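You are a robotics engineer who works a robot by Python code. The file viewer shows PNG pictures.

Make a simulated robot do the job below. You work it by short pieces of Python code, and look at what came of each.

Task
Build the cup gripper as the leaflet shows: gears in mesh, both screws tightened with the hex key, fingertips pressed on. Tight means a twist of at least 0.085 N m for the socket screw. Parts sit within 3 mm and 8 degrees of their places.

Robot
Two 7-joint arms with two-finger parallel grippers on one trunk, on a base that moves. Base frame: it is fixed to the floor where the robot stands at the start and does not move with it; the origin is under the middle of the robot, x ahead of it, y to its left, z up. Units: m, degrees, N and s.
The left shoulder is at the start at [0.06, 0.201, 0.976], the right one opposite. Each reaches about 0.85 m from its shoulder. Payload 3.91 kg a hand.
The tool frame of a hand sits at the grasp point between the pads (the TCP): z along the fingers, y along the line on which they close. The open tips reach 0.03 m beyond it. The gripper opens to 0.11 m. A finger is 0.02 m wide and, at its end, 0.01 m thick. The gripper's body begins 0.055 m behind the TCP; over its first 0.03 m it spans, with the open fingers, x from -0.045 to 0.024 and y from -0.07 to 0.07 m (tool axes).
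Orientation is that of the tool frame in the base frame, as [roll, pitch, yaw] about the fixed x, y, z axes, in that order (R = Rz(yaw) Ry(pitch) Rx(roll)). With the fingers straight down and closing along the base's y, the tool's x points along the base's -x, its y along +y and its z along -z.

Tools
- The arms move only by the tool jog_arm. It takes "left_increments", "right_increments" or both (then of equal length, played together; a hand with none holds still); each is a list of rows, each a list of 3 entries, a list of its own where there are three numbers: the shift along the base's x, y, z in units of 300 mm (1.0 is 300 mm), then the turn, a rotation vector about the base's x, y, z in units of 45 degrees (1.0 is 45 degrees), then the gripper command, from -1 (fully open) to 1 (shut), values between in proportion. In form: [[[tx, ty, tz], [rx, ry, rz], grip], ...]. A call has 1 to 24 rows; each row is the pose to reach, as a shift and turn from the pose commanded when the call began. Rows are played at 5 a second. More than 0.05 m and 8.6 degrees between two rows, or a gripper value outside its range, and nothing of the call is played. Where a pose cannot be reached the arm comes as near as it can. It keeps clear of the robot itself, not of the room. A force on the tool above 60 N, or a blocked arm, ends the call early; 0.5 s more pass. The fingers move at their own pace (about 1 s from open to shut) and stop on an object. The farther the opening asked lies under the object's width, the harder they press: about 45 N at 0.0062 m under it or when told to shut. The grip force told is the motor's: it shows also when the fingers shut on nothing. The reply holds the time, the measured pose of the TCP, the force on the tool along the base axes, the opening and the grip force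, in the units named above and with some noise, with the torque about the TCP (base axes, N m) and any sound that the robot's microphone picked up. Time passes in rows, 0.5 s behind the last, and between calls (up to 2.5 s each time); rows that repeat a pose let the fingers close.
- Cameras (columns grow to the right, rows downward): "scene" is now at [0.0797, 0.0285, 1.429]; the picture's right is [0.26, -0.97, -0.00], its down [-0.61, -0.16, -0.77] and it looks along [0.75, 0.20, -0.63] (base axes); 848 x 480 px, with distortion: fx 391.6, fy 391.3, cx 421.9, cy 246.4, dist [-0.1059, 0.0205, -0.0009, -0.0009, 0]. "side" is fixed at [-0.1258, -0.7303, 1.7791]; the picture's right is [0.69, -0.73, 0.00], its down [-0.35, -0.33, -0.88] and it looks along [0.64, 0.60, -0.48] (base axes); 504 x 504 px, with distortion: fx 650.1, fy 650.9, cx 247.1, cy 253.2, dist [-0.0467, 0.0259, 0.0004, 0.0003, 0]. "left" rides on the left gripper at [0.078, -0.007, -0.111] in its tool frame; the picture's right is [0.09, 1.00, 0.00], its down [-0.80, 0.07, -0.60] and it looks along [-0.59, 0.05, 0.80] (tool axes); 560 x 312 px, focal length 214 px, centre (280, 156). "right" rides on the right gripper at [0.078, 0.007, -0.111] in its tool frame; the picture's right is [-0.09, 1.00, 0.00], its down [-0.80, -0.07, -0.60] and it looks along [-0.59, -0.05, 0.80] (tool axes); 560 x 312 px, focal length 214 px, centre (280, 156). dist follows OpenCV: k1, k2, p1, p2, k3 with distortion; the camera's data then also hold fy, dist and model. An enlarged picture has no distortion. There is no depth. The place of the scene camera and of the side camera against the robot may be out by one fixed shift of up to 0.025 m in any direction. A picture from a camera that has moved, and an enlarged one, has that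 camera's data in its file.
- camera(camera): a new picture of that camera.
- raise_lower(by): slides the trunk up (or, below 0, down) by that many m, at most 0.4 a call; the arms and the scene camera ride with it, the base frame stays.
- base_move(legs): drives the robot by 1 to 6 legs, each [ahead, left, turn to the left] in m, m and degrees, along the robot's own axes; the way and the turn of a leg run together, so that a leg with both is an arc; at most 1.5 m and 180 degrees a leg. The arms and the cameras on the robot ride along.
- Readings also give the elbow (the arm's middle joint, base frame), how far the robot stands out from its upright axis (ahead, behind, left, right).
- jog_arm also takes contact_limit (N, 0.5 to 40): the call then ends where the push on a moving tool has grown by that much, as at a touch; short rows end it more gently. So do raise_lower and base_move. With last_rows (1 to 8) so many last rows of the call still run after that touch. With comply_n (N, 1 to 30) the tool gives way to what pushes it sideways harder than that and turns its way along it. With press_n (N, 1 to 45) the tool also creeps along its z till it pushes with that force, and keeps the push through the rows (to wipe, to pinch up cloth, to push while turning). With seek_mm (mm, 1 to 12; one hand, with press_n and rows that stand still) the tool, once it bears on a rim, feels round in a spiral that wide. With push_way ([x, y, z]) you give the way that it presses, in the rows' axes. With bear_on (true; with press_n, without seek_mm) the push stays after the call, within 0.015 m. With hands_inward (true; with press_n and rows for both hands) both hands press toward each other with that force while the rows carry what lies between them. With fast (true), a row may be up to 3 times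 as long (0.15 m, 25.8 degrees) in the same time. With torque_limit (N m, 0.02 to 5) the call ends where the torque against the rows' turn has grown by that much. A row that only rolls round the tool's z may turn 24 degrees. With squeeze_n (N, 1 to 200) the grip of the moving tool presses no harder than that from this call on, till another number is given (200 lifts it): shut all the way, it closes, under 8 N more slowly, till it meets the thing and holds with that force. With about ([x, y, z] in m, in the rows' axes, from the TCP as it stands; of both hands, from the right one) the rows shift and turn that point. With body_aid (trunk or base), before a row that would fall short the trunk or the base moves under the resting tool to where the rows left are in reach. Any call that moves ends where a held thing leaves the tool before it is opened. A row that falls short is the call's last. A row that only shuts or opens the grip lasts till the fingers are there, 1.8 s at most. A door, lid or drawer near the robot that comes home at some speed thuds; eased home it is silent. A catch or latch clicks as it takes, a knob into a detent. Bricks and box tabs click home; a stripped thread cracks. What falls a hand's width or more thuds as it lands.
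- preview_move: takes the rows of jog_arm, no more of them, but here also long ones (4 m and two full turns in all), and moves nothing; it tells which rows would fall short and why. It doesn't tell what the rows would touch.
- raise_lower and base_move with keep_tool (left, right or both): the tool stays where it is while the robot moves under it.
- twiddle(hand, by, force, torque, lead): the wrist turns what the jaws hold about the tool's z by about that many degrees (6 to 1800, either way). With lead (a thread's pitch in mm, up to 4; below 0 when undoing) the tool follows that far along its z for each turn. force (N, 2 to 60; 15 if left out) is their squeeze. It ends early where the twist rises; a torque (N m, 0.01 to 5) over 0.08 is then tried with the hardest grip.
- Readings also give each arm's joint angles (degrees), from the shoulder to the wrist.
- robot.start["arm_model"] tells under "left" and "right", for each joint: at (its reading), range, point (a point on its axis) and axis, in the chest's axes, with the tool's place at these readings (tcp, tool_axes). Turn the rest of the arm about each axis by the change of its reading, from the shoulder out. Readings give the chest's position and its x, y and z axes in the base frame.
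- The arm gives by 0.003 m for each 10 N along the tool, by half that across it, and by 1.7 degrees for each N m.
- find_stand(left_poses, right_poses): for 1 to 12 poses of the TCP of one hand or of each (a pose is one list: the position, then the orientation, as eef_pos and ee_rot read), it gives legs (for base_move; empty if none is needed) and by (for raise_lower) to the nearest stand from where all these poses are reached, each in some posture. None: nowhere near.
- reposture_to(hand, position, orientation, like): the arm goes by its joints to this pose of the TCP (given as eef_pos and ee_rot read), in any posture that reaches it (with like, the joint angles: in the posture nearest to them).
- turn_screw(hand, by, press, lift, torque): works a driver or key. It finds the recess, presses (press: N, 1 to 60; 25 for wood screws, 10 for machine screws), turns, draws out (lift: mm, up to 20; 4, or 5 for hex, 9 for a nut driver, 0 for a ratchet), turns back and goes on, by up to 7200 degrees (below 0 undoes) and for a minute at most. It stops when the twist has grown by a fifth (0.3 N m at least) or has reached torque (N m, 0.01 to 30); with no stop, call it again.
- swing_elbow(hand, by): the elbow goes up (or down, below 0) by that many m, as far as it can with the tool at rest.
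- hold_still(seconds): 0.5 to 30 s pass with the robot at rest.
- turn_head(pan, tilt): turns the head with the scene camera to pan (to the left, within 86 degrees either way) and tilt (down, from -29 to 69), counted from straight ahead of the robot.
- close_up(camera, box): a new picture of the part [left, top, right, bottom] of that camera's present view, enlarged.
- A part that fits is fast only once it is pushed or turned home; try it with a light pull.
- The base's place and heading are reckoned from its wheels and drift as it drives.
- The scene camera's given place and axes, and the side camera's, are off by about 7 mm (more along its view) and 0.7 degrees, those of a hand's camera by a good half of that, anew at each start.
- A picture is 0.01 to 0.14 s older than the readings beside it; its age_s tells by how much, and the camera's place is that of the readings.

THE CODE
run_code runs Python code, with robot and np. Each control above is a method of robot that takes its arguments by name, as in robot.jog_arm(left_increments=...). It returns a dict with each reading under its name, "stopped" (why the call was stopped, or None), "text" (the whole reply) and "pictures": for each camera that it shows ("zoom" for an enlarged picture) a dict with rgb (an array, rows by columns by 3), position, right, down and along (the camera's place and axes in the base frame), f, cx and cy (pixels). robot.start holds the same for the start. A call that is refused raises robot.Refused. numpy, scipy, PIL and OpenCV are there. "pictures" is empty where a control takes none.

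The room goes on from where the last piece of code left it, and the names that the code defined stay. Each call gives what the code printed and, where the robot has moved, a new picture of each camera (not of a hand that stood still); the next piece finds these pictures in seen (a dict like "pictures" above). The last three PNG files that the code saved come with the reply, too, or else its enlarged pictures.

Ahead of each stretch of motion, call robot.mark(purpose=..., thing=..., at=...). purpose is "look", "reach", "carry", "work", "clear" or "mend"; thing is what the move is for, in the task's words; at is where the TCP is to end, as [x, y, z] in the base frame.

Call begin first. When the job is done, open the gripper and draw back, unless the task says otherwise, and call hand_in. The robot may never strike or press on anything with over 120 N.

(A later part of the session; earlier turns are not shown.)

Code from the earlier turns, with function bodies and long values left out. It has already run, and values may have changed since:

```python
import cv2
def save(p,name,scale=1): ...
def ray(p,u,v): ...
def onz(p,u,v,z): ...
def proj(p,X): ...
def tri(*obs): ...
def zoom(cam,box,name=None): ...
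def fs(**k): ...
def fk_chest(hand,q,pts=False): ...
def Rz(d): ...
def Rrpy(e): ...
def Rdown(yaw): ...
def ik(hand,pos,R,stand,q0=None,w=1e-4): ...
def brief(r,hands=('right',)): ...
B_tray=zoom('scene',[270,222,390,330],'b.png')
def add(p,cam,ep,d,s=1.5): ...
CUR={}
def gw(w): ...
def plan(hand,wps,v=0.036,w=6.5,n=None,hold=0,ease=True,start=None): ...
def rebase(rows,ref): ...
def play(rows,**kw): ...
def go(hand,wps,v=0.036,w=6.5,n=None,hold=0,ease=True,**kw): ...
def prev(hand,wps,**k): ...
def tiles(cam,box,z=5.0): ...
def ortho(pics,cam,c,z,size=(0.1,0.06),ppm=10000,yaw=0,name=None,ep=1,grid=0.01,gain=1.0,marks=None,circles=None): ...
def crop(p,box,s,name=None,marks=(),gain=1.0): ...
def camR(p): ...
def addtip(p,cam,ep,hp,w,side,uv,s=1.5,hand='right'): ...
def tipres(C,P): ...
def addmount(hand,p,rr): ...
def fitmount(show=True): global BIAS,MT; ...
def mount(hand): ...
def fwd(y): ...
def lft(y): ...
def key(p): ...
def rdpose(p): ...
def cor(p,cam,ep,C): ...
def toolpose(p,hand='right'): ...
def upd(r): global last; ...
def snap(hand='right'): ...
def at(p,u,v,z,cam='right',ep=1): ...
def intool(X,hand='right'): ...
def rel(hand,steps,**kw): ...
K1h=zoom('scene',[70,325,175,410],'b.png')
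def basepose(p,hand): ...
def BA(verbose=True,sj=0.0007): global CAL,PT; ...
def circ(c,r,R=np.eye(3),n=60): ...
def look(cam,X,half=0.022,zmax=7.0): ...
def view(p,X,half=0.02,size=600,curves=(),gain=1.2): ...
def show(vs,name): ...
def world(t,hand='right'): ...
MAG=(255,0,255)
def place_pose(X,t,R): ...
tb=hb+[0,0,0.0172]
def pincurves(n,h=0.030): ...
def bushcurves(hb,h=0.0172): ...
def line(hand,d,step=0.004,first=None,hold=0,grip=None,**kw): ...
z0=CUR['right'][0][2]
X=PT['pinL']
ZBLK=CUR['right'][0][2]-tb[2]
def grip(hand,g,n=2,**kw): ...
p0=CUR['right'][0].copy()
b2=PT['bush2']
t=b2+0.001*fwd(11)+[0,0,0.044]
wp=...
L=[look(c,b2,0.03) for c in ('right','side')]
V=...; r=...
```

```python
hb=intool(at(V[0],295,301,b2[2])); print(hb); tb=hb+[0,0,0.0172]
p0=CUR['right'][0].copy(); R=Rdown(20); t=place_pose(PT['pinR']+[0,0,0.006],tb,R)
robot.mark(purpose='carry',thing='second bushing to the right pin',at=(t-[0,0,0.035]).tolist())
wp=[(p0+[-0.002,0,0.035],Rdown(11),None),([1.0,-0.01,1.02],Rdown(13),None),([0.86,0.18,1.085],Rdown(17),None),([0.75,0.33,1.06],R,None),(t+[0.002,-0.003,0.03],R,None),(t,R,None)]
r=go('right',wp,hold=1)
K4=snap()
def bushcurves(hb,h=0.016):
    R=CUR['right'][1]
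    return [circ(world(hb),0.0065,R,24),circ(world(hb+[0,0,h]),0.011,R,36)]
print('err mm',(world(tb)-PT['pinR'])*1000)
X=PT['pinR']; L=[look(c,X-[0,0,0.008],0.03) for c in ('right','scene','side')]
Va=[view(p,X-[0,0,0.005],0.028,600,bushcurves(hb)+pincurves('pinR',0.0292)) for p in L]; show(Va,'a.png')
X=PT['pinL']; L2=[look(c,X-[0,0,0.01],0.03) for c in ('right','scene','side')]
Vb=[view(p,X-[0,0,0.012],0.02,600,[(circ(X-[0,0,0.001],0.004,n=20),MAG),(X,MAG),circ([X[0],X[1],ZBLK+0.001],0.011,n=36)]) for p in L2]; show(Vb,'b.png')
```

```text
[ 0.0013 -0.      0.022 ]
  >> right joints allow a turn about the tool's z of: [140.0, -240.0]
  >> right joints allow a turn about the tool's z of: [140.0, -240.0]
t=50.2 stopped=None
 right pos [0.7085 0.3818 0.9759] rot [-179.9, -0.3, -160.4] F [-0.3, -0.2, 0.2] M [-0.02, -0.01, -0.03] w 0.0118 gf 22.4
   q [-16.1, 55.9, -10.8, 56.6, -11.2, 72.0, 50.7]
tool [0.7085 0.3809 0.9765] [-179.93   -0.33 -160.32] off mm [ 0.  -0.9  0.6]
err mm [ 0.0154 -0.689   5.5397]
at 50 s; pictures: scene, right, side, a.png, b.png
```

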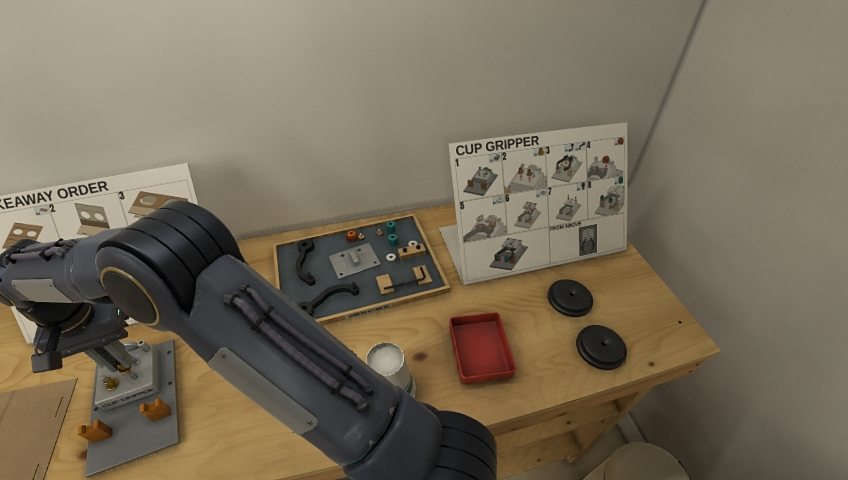

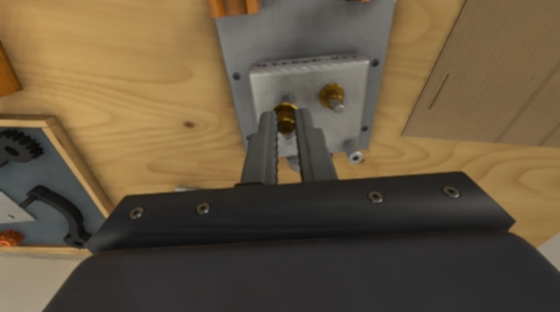

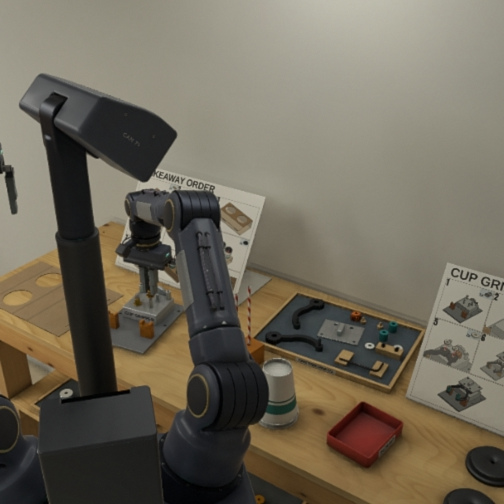

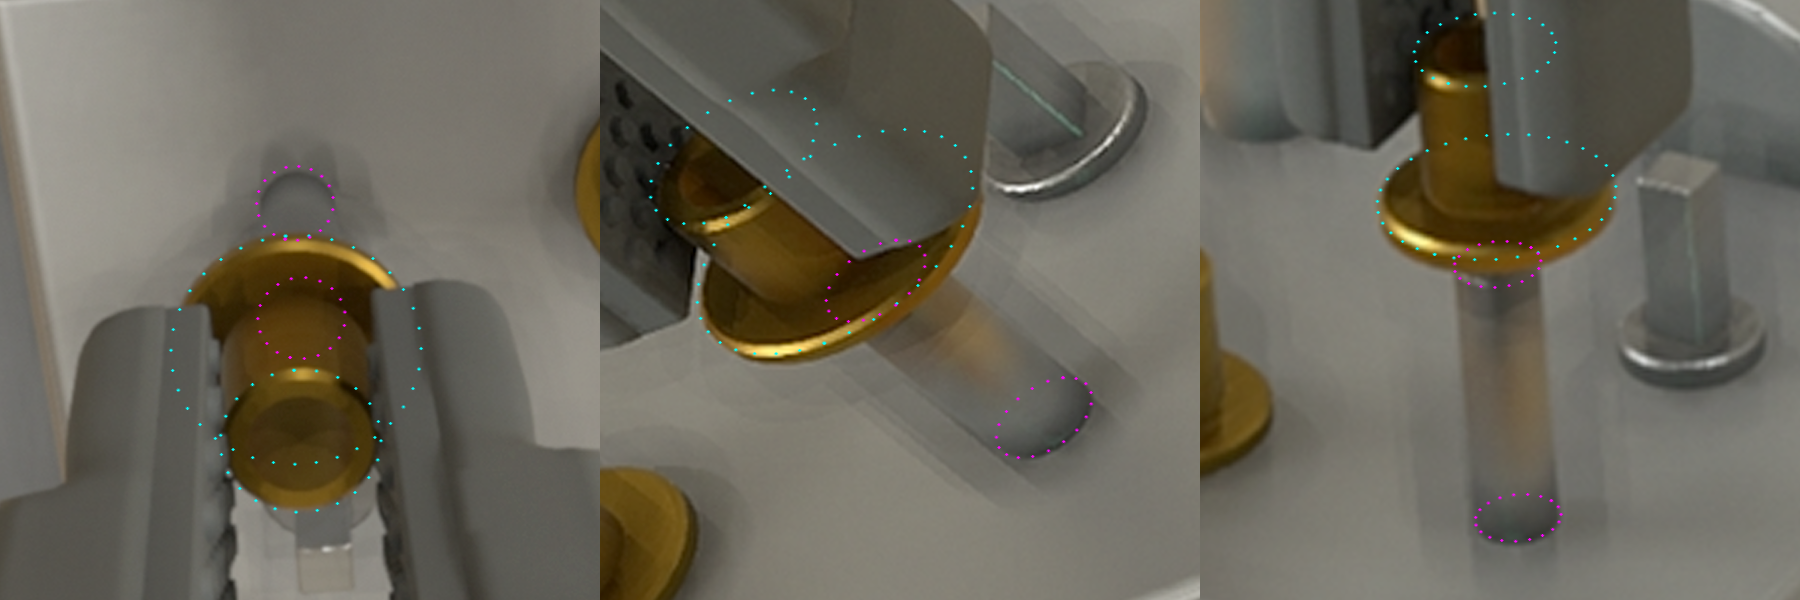

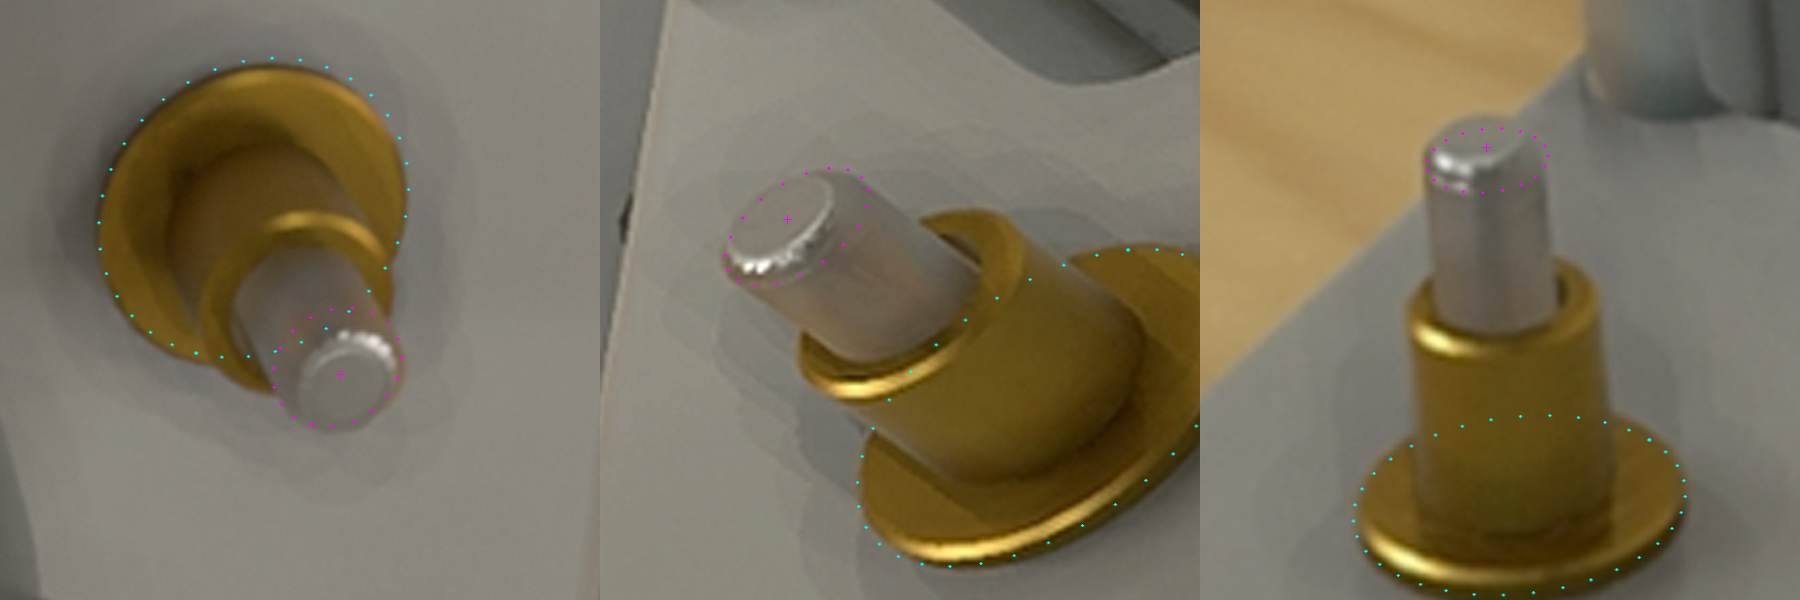

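```python
add(Vb[0],'right',1,dict(pinL=(344,382)),3)
z0=CUR['right'][0][2]
r=line('right',[0,0,-0.037],0.003,first=0.0008*lft(20)+0.0007*fwd(20),contact_limit=4)
print('went down mm',(z0-CUR['right'][0][2])*1000)
K5=snap(); X=PT['pinR']; L=[look(c,X-[0,0,0.015],0.03) for c in ('right','scene','side')]
show([view(p,X-[0,0,0.015],0.028,500) for p in L],'a.png')
TF=tiles('right',[170,0,420,180],4.5)
im,f=ortho(TF,'right',(0.69,0.40),0.905,(0.16,0.16),6000,yaw=20,name='b.png',gain=1.2)
```

```text
>> right joints allow a turn about the tool's z of: [140.0, -240.0] | stopped in row 13 (right hand): the force on the tool changed by as much as was asked; the commanded pose now lies on the row's line, as far along as the tool got
t=53.6 stopped=stopped in row 13 (right hand): the force on the tool changed by as much as was asked; the commanded pose now lies on the row's line, as far along as the tool got
 right pos [0.7101 0.383  0.9426] rot [-179.9, -0.3, -160.4] F [0.1, -0.3, 0.5] M [0.04, 0.03, 0.03] w 0.0118 gf 22.1
   q [-15.1, 58.4, -10.9, 58.0, -11.2, 67.8, 50.8]
went down mm 33.3
tool [0.7093 0.3827 0.942 ] [-179.82   -0.34 -160.38] off mm [-0.8 -0.3 -0.6]
at 54 s; pictures: scene, right, side, a.png, b.png
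```

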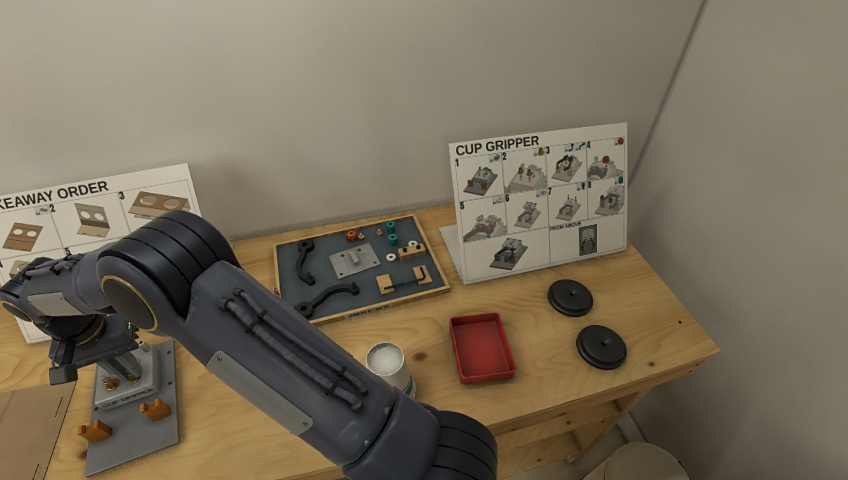

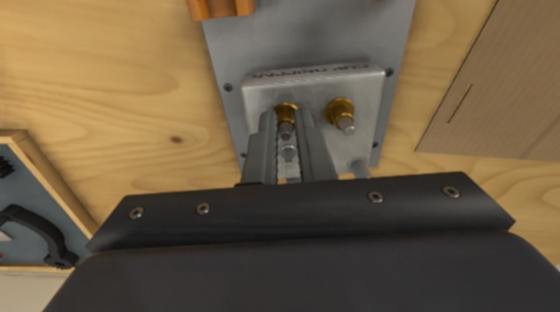

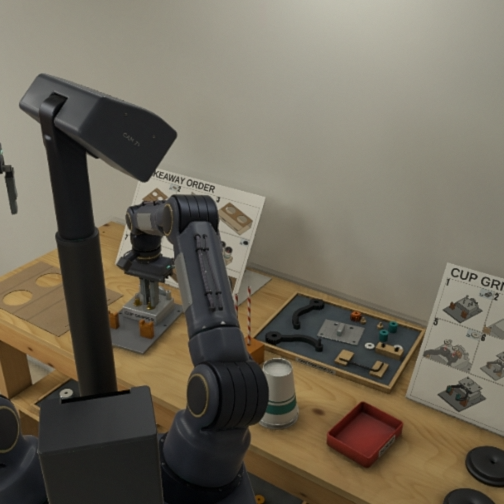

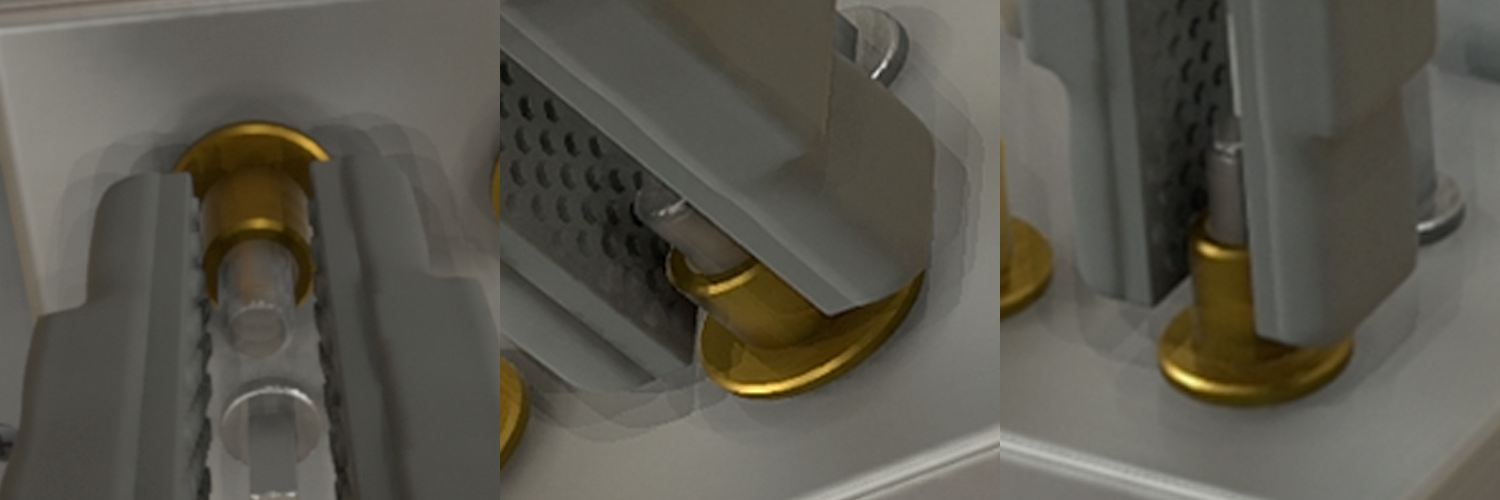

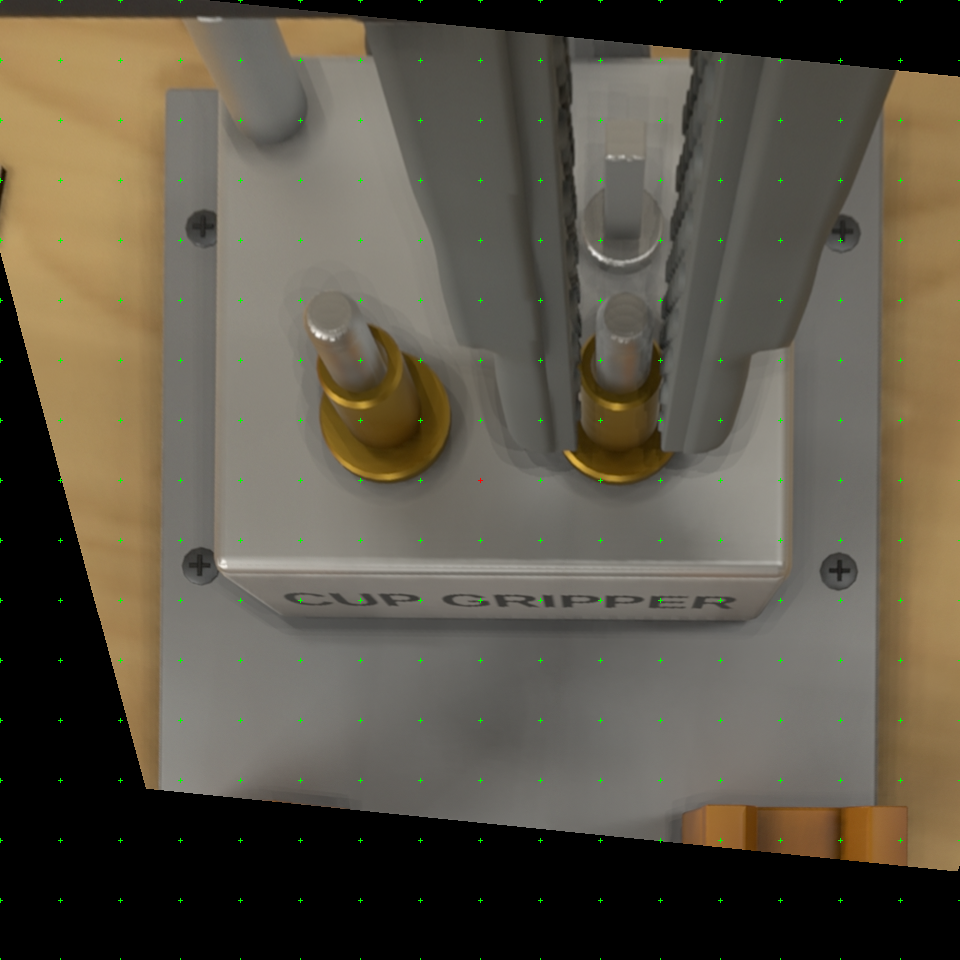

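```python
YA=tiles('scene',[280,232,335,290],6.5); YB=tiles('scene',[285,275,368,325],6.5)
ortho(YA+YB,'scene',(0.935,0.06),0.884,(0.20,0.26),4000,yaw=13,name='a.png',gain=1.8)
YC=tiles('scene',[70,392,180,450],6.5); SC=tiles('side',[100,305,160,345],6.5)
save(YC[0],'b.png'); save(SC[0],'c.png'); print(len(YC),len(SC),len(YA),len(YB))
```

```text
1 1 1 1
at 54 s; pictures: a.png, b.png, c.png
```

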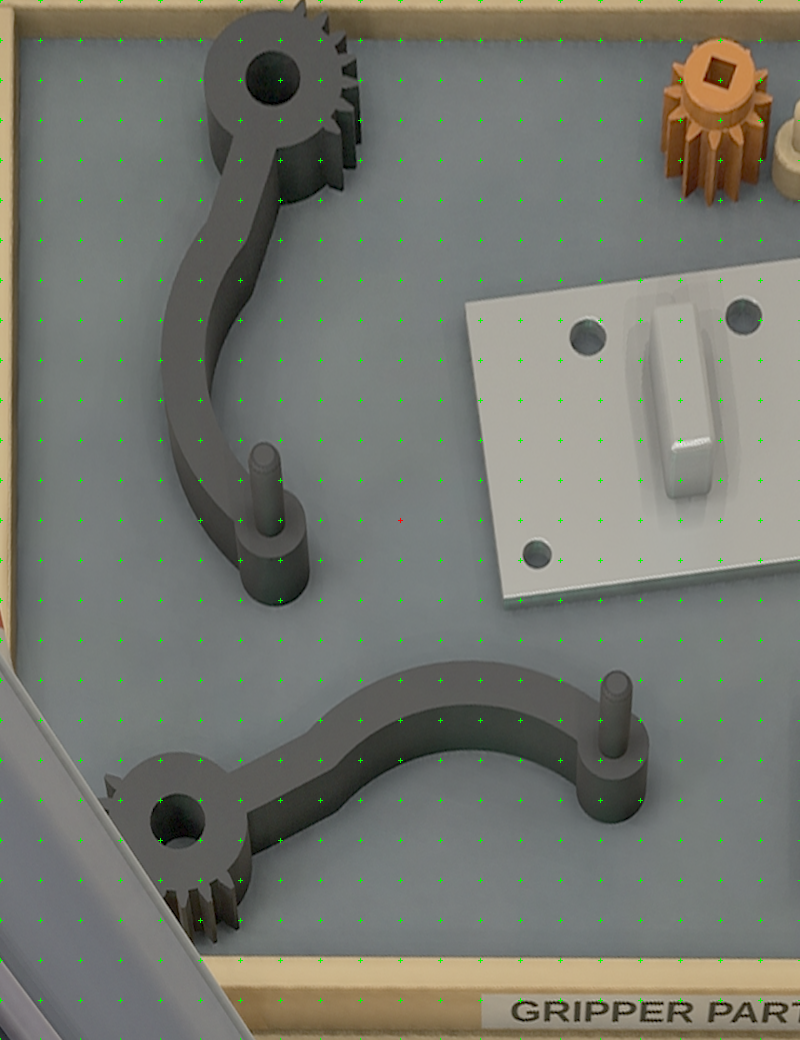

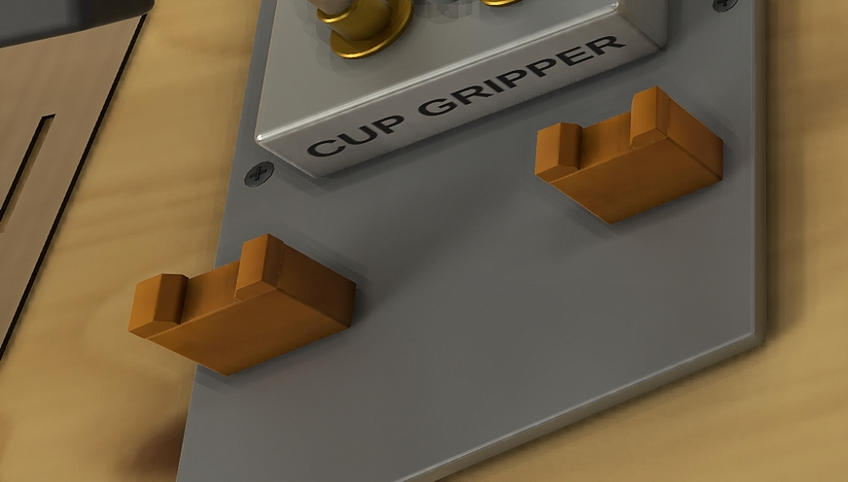

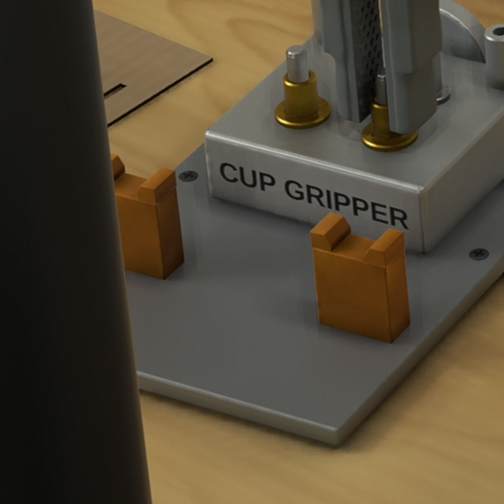

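```python
FY=19.5; FC=(PT['pinL']+PT['pinR'])/2
def fx(a,l,z): # fixture coords: a = away from robot, l = to the left, from the middle between the pins
    p=FC+a*fwd(FY)+l*lft(FY); p[2]=z; return p
def tofx(X): d=np.asarray(X)-FC; return np.array([d@fwd(FY),d@lft(FY),X[2]])
for n in ['pinL','pinR','shaft','postL','postR']: print(n,tofx(PT[n]))
ortho(YC+[K1h],'scene',fx(-0.04,0,0),0.9046,(0.16,0.12),8000,yaw=FY,name='a.png',gain=1.3,marks=[PT['pinL'],PT['pinR']])
ortho(YA,'scene',(1.038,0.115),0.884,(0.06,0.06),12000,yaw=13,name='b.png',gain=2.0)
ortho([B_tray],'scene',(0.846,0.097),0.884,(0.06,0.06),12000,yaw=13,name='c.png',gain=2.0)
```

```text
pinL [0.0001 0.02   0.9318]
pinR [-0.0001 -0.02    0.9318]
shaft [ 0.0323 -0.0199  0.9219]
postL [0.0532 0.04   0.9253]
postR [ 0.0538 -0.0396  0.9253]
at 54 s; pictures: a.png, b.png, c.png
```

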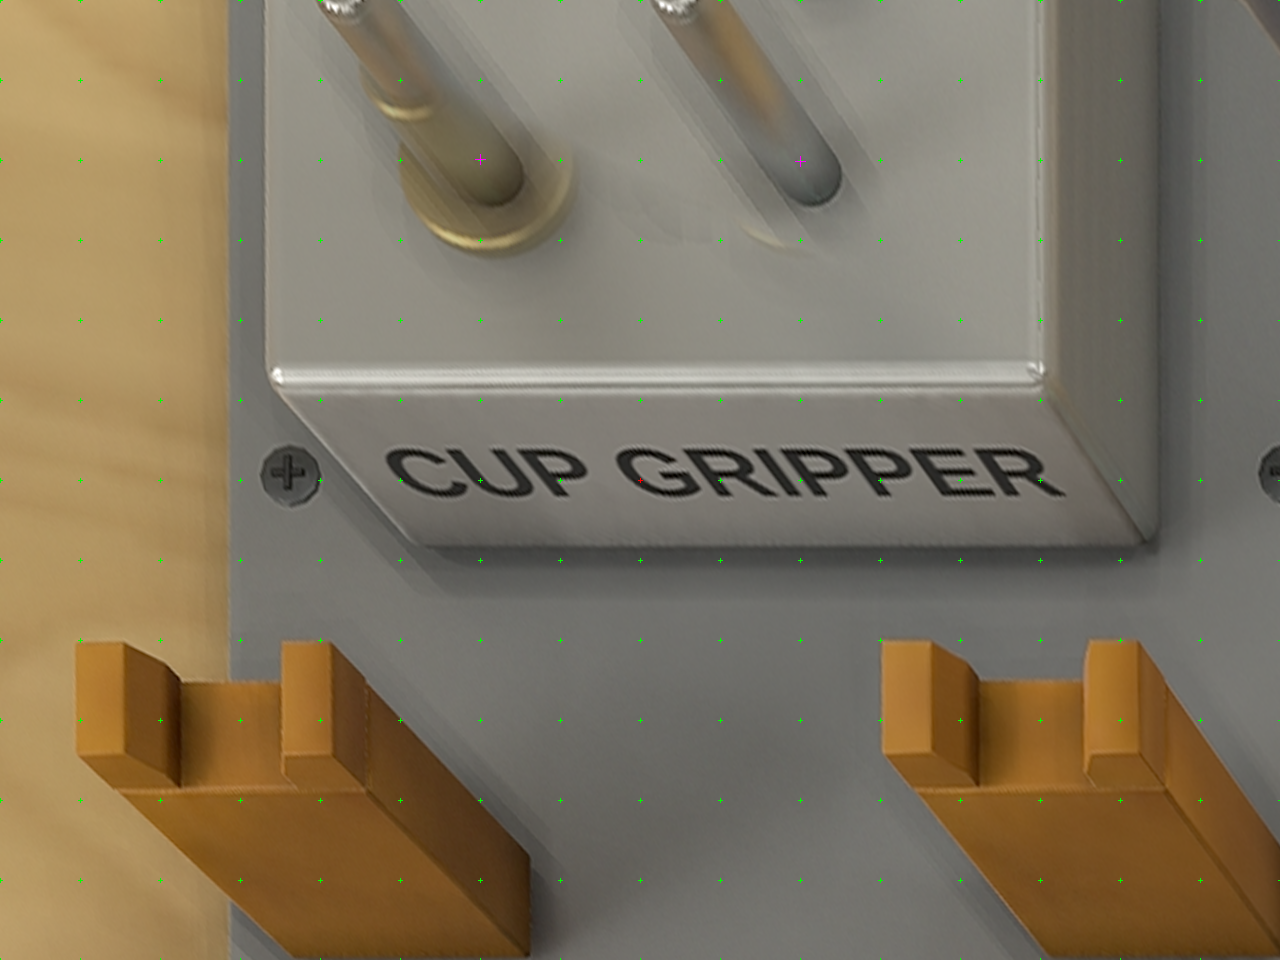

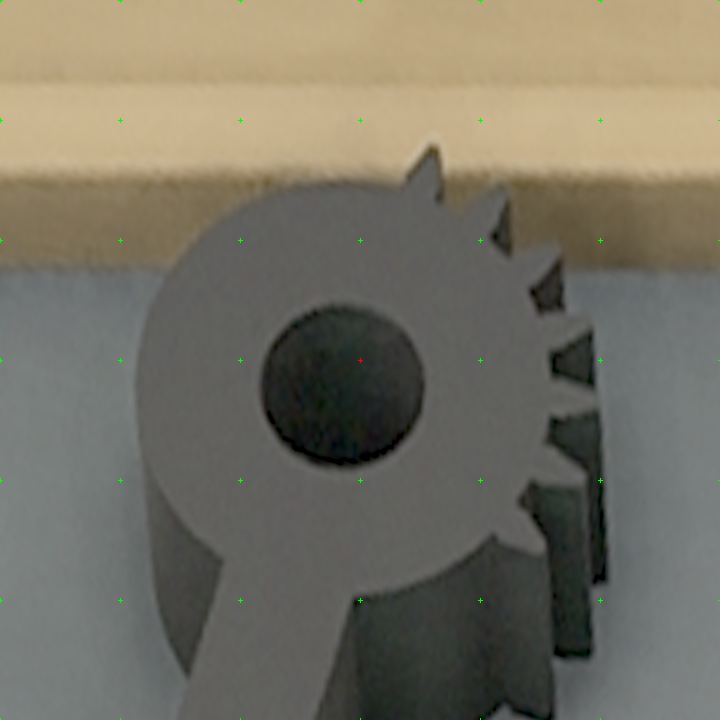

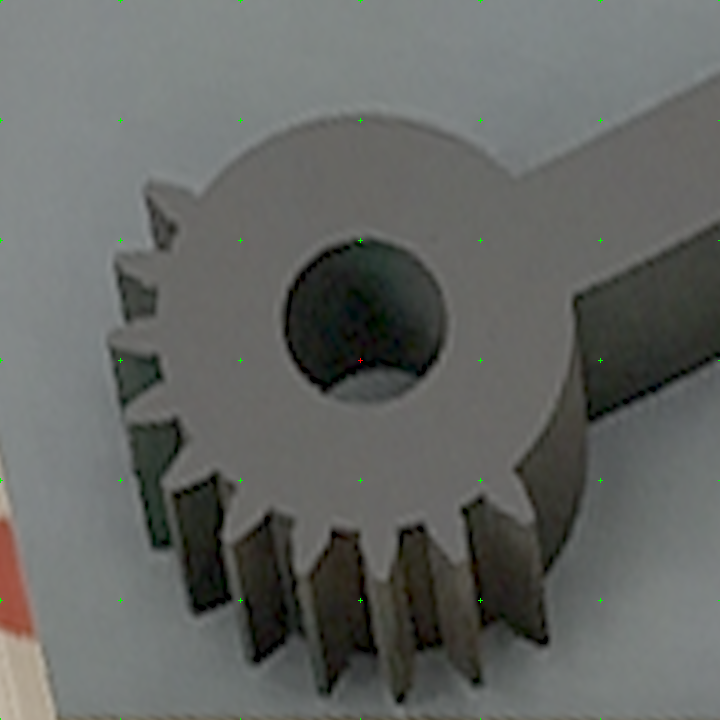

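```python
p0=CUR['right'][0].copy()
robot.mark(purpose='clear',thing='second bushing',at=(p0+[0,0,0.05]).tolist())
r=rel('right',[([0,0,0],None,gw(0.022))]*2+[([0,0,z],None,None) for z in (0.004,0.014,0.03,0.05)])
_,fo=ortho(YA,'scene',(0.935,0.06),0.884,(0.20,0.26),4000,yaw=13)
hA=fo(272,77); tA=fo(271,524); hB=fo(177,821); tB=fo(613,745); print(hA,tA,hB,tB)
yA=-4.0; t=hA-0.028*fwd(yA)+[0,0,0.044]
robot.mark(purpose='reach',thing='left geared finger',at=(t-[0,0,0.026]).tolist())
wp=[([0.75,0.33,1.06],Rdown(17),None),([0.87,0.19,1.085],Rdown(8),None),(t+[-0.025,0.005,0.07],Rdown(yA),None),(t,Rdown(yA),gw(0.022))]
r=go('right',wp,hold=1)
N1=snap(); TN=tiles('right',[200,0,380,160],4.5)
im,fN=ortho(TN,'right',hA-0.04*fwd(yA),0.884,(0.10,0.14),7000,yaw=yA,name='a.png',gain=2.0,marks=[hA,CUR['right'][0]])
Yf=zoom('scene',[85,340,165,405],'b.png')
```

```text
>> right joints allow a turn about the tool's z of: [140.0, -240.0]
t=55.6 stopped=None
 right pos [0.7083 0.3824 0.9921] rot [-179.9, -0.4, -160.3] F [0.3, -0.6, -0.3] M [0.0, -0.02, 0.02] w 0.0220 gf 0.1
   q [-16.7, 55.3, -11.0, 54.8, -11.0, 74.5, 50.6]
[1.0357 0.1161 0.884 ] [0.9268 0.0912 0.884 ] [0.8491 0.0974 0.884 ] [ 0.8922 -0.0045  0.884 ]
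  >> right joints allow a turn about the tool's z of: [160.0, -220.0]
t=60.4 stopped=None
 right pos [1.0092 0.119  0.9292] rot [-179.8, 0.2, 176.2] F [0.7, -0.2, 0.4] M [-0.01, -0.03, -0.03] w 0.0220 gf 0.1
   q [21.6, 51.9, -18.1, 47.8, -3.2, 70.7, 29.8]
tool [1.0089 0.1185 0.9289] [-179.95    0.16  176.13] off mm [-0.3 -0.5 -0.3]
at 60 s; pictures: scene, right, side, a.png, b.png
```

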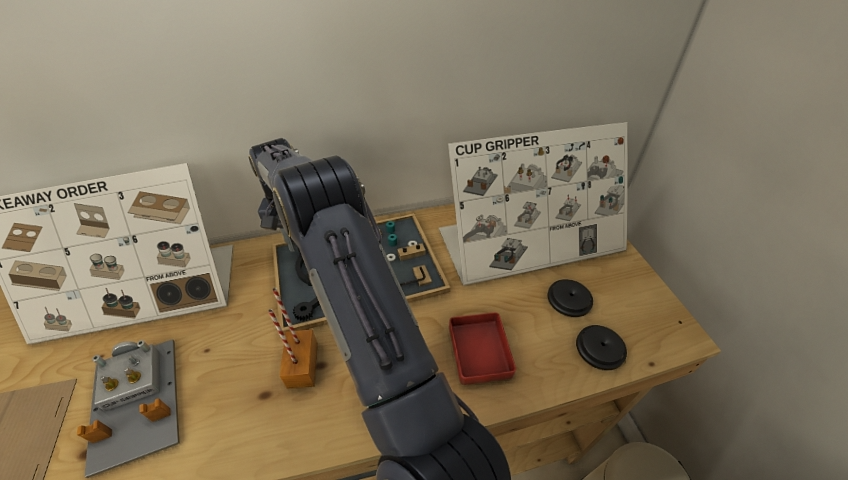

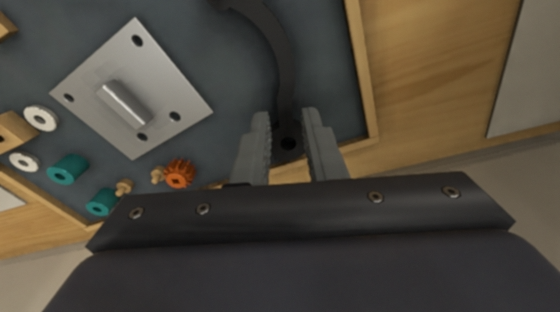

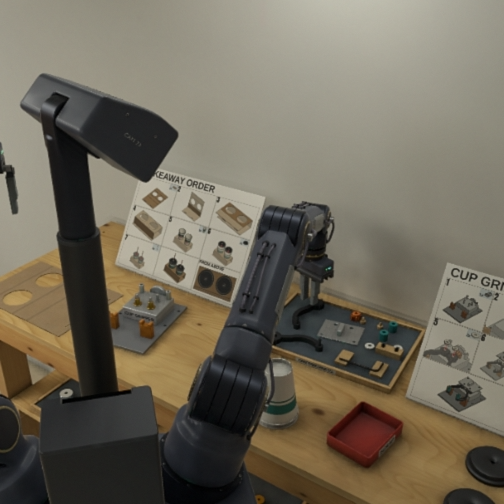

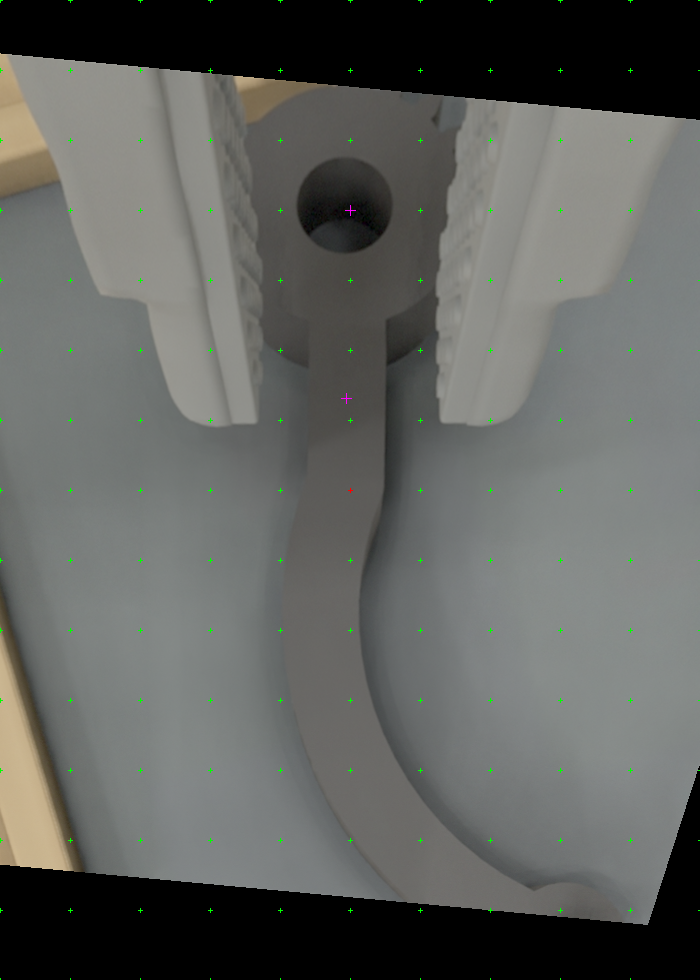

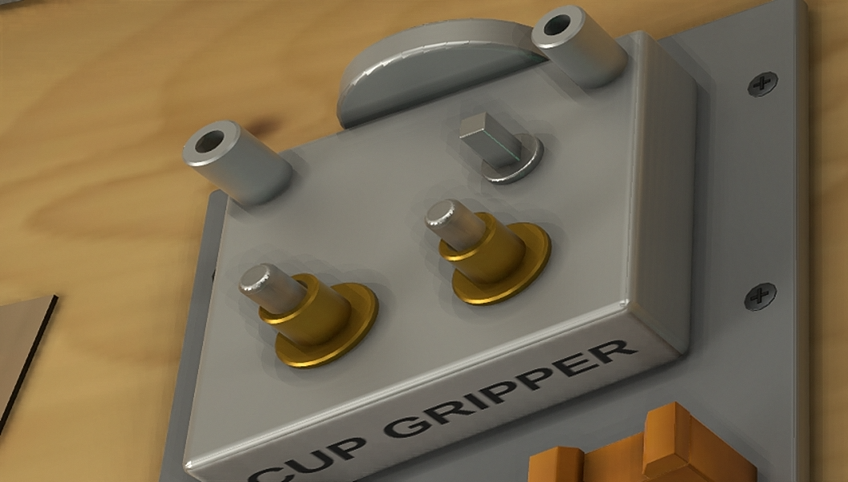

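```python
hA=fN(344.5,205); print(hA,intool(hA))
dz=0.9028-CUR['right'][0][2]
r=line('right',[0,0,dz],0.005,first=-0.0003*lft(yA)+0.0005*fwd(yA),contact_limit=5)
if not r['stopped']:
    r=grip('right',1,squeeze_n=45)
    N2=snap(); TN=tiles('right',[180,0,380,185],4.5)
    im,fN=ortho(TN,'right',CUR['right'][0]-0.025*fwd(yA),0.884,(0.12,0.14),7000,yaw=yA,name='a.png',gain=2.0,marks=[hA,CUR['right'][0]])
```

```text
[1.0365 0.1168 0.884 ] [-0.0275  0.0002  0.045 ]
  >> right joints allow a turn about the tool's z of: [160.0, -220.0]
t=62.0 stopped=None
 right pos [1.0107 0.1182 0.9026] rot [-179.8, 0.2, 176.2] F [0.4, 0.1, 0.4] M [0.04, -0.01, -0.02] w 0.0220 gf 0.1
   q [22.5, 54.0, -17.9, 48.4, -2.9, 67.9, 29.6]
  >> right joints allow a turn about the tool's z of: [160.0, -220.0]
t=62.9 stopped=None
 right pos [1.0108 0.1177 0.9024] rot [-179.8, 0.1, 176.2] F [-0.6, -1.0, -0.7] M [0.0, -0.03, 0.01] w 0.0099 gf 44.8
   q [22.6, 54.0, -17.9, 48.4, -2.9, 67.9, 29.6]
tool [1.0103 0.1181 0.903 ] [-179.84    0.1   176.19] off mm [-0.5  0.4  0.6]
at 63 s; pictures: scene, right, side, a.png
```

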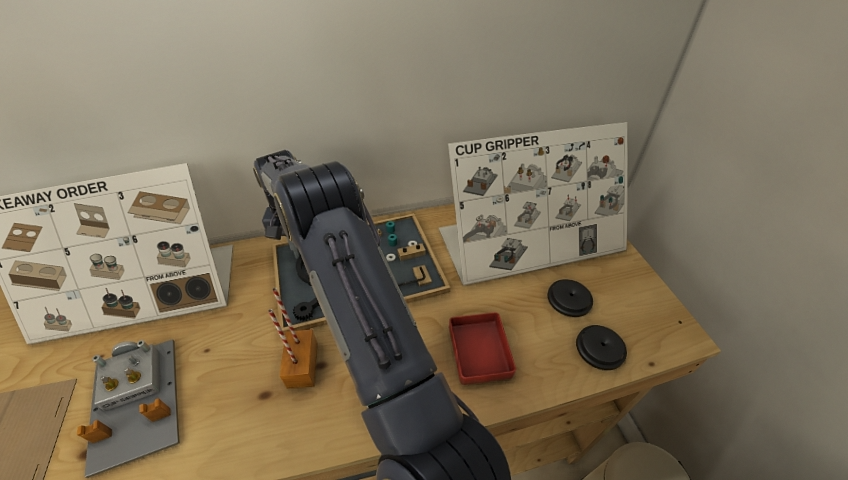

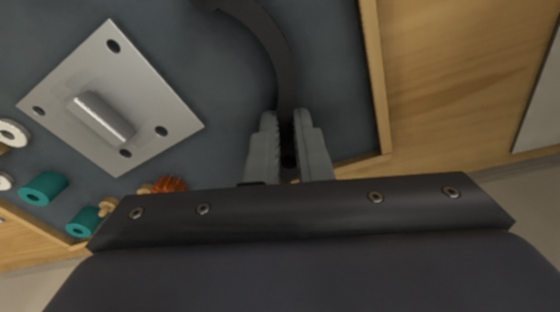

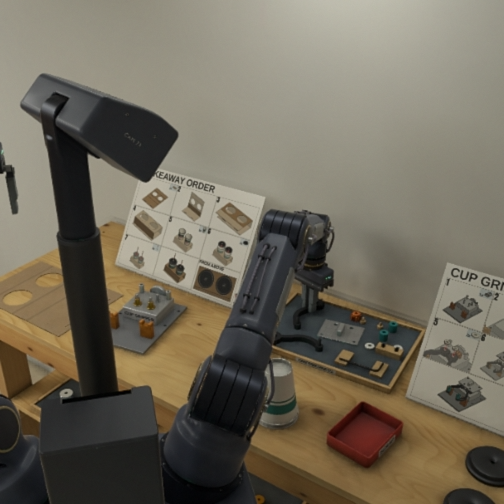

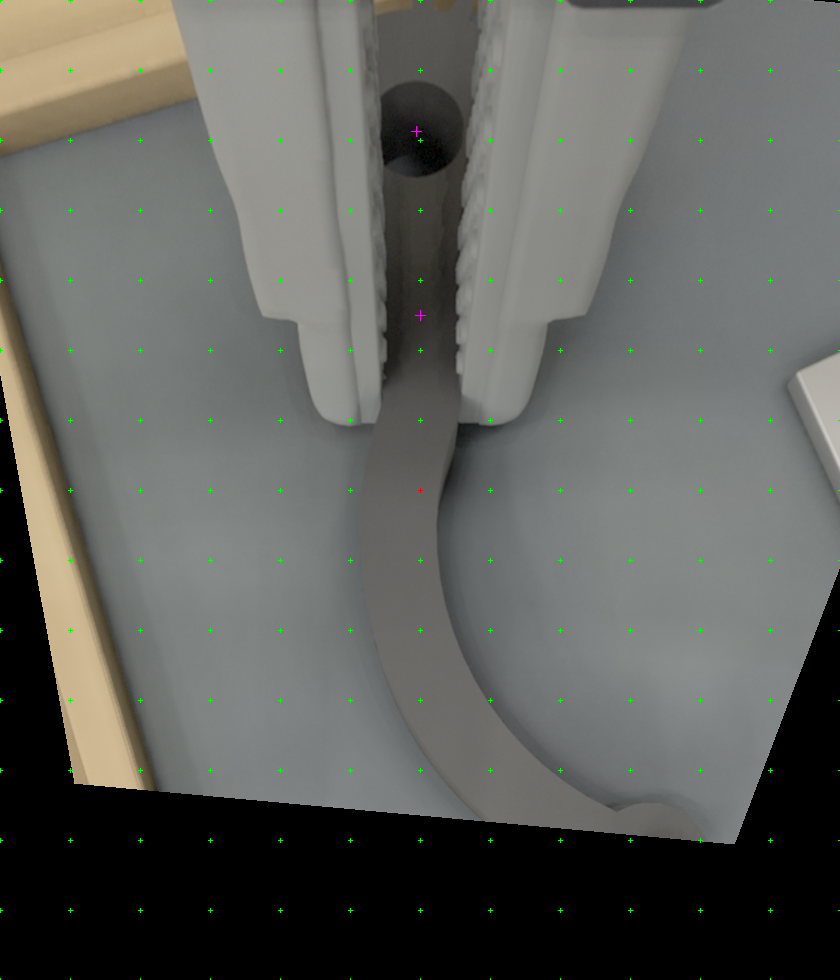

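```python
def edges(im,y,x0,x1):
    g=cv2.GaussianBlur(im.astype(np.float32),(0,0),1.5)[y,x0:x1]; d=np.abs(np.gradient(g,axis=0)).sum(1)
    i=np.argmax(d); return x0+i
print([(y,edges(im,y,340,410),edges(im,y,430,520)) for y in (640,660,674,690)])
hAt=intool(fN(414.5,129)); e=(edges(im,674,340,410)+edges(im,674,430,520))/2; cAt=intool(fN(e,674)); print(hAt,cAt,np.linalg.norm(cAt-hAt))
def yaw_for(a_t,b_t,A,B):
    d=Rdown(0)@(b_t-a_t); D=np.asarray(B)-np.asarray(A)
    return (np.degrees(np.arctan2(D[1],D[0])-np.arctan2(d[1],d[0]))+180)%360-180
yL=yaw_for(hAt,cAt,fx(0,0.02,0),fx(-0.072,0.05,0)); print('yaw',yL)
R=Rdown(yL); tb=hAt+[0,0,0.014]; t=place_pose(PT['pinL']+[0,0,0.005],tb,R); p0=CUR['right'][0].copy()
robot.mark(purpose='carry',thing='left geared finger onto the left bushing',at=(t-[0,0,0.032]).tolist())
wp=[(p0+[-0.003,0,0.04],None,None),([0.95,0.15,1.05],R,None),([0.86,0.22,1.105],R,None),([0.74,0.35,1.07],R,None),(t+[0.002,-0.003,0.03],R,None),(t,R,None)]
r=go('right',wp,hold=1)
N3=snap()
def fingercurves(ht):
    R=CUR['right'][1]
    return [circ(world(ht),0.0068,R,24),circ(world(ht),0.0172,R,48),circ(world(ht+[0,0,0.014]),0.0172,R,48)]
def bushseat(n): X=PT[n]; return [(circ(X-[0,0,0.001],0.004,n=20),MAG),(circ([X[0],X[1],ZBLK+0.001],0.011,n=36),MAG),(circ([X[0],X[1],ZBLK+0.0165],0.0065,n=24),MAG)]
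print('err mm',(world(tb)-PT['pinL'])*1000)
X=PT['pinL']; L=[look(c,X,0.04) for c in ('right','scene','side')]
Va=[view(p,X,0.036,600,fingercurves(hAt)+bushseat('pinL')+bushseat('pinR'),gain=1.6) for p in L]; show(Va,'a.png')
TN=tiles('right',[170,0,400,160],4.5)
im,fN=ortho(TN,'right',fx(-0.04,0.02,0),0.9046,(0.14,0.14),6500,yaw=FY,name='b.png',gain=1.5,marks=[PT['pinL'],PT['pinR'],fx(-0.072,0.05,0),world(cAt)],circles=[(PT['pinL'],0.011),(PT['pinR'],0.011)])
```

```text
[(640, np.int64(376), np.int64(456)), (660, np.int64(361), np.int64(464)), (674, np.int64(386), np.int64(472)), (690, np.int64(392), np.int64(480))]
[-0.0265  0.0008  0.019 ] [ 0.0513 -0.0011  0.0189] 0.07788469368370207
yaw -4.454881033758738
  >> right joints allow a turn about the tool's z of: [110.0, -270.0]
t=68.4 stopped=None
 right pos [0.6674 0.4204 0.9694] rot [179.7, 0.3, 175.6] F [-0.1, 0.3, -0.8] M [-0.01, -0.02, -0.01] w 0.0099 gf 44.8
   q [-22.3, 62.0, -16.0, 50.2, -5.7, 73.4, 77.1]
tool [0.6673 0.4195 0.9694] [179.78   0.21 175.5 ] off mm [-0.1 -0.9 -0. ]
err mm [-0.0579 -0.5355  4.7034]
at 68 s; pictures: scene, right, side, a.png, b.png
```

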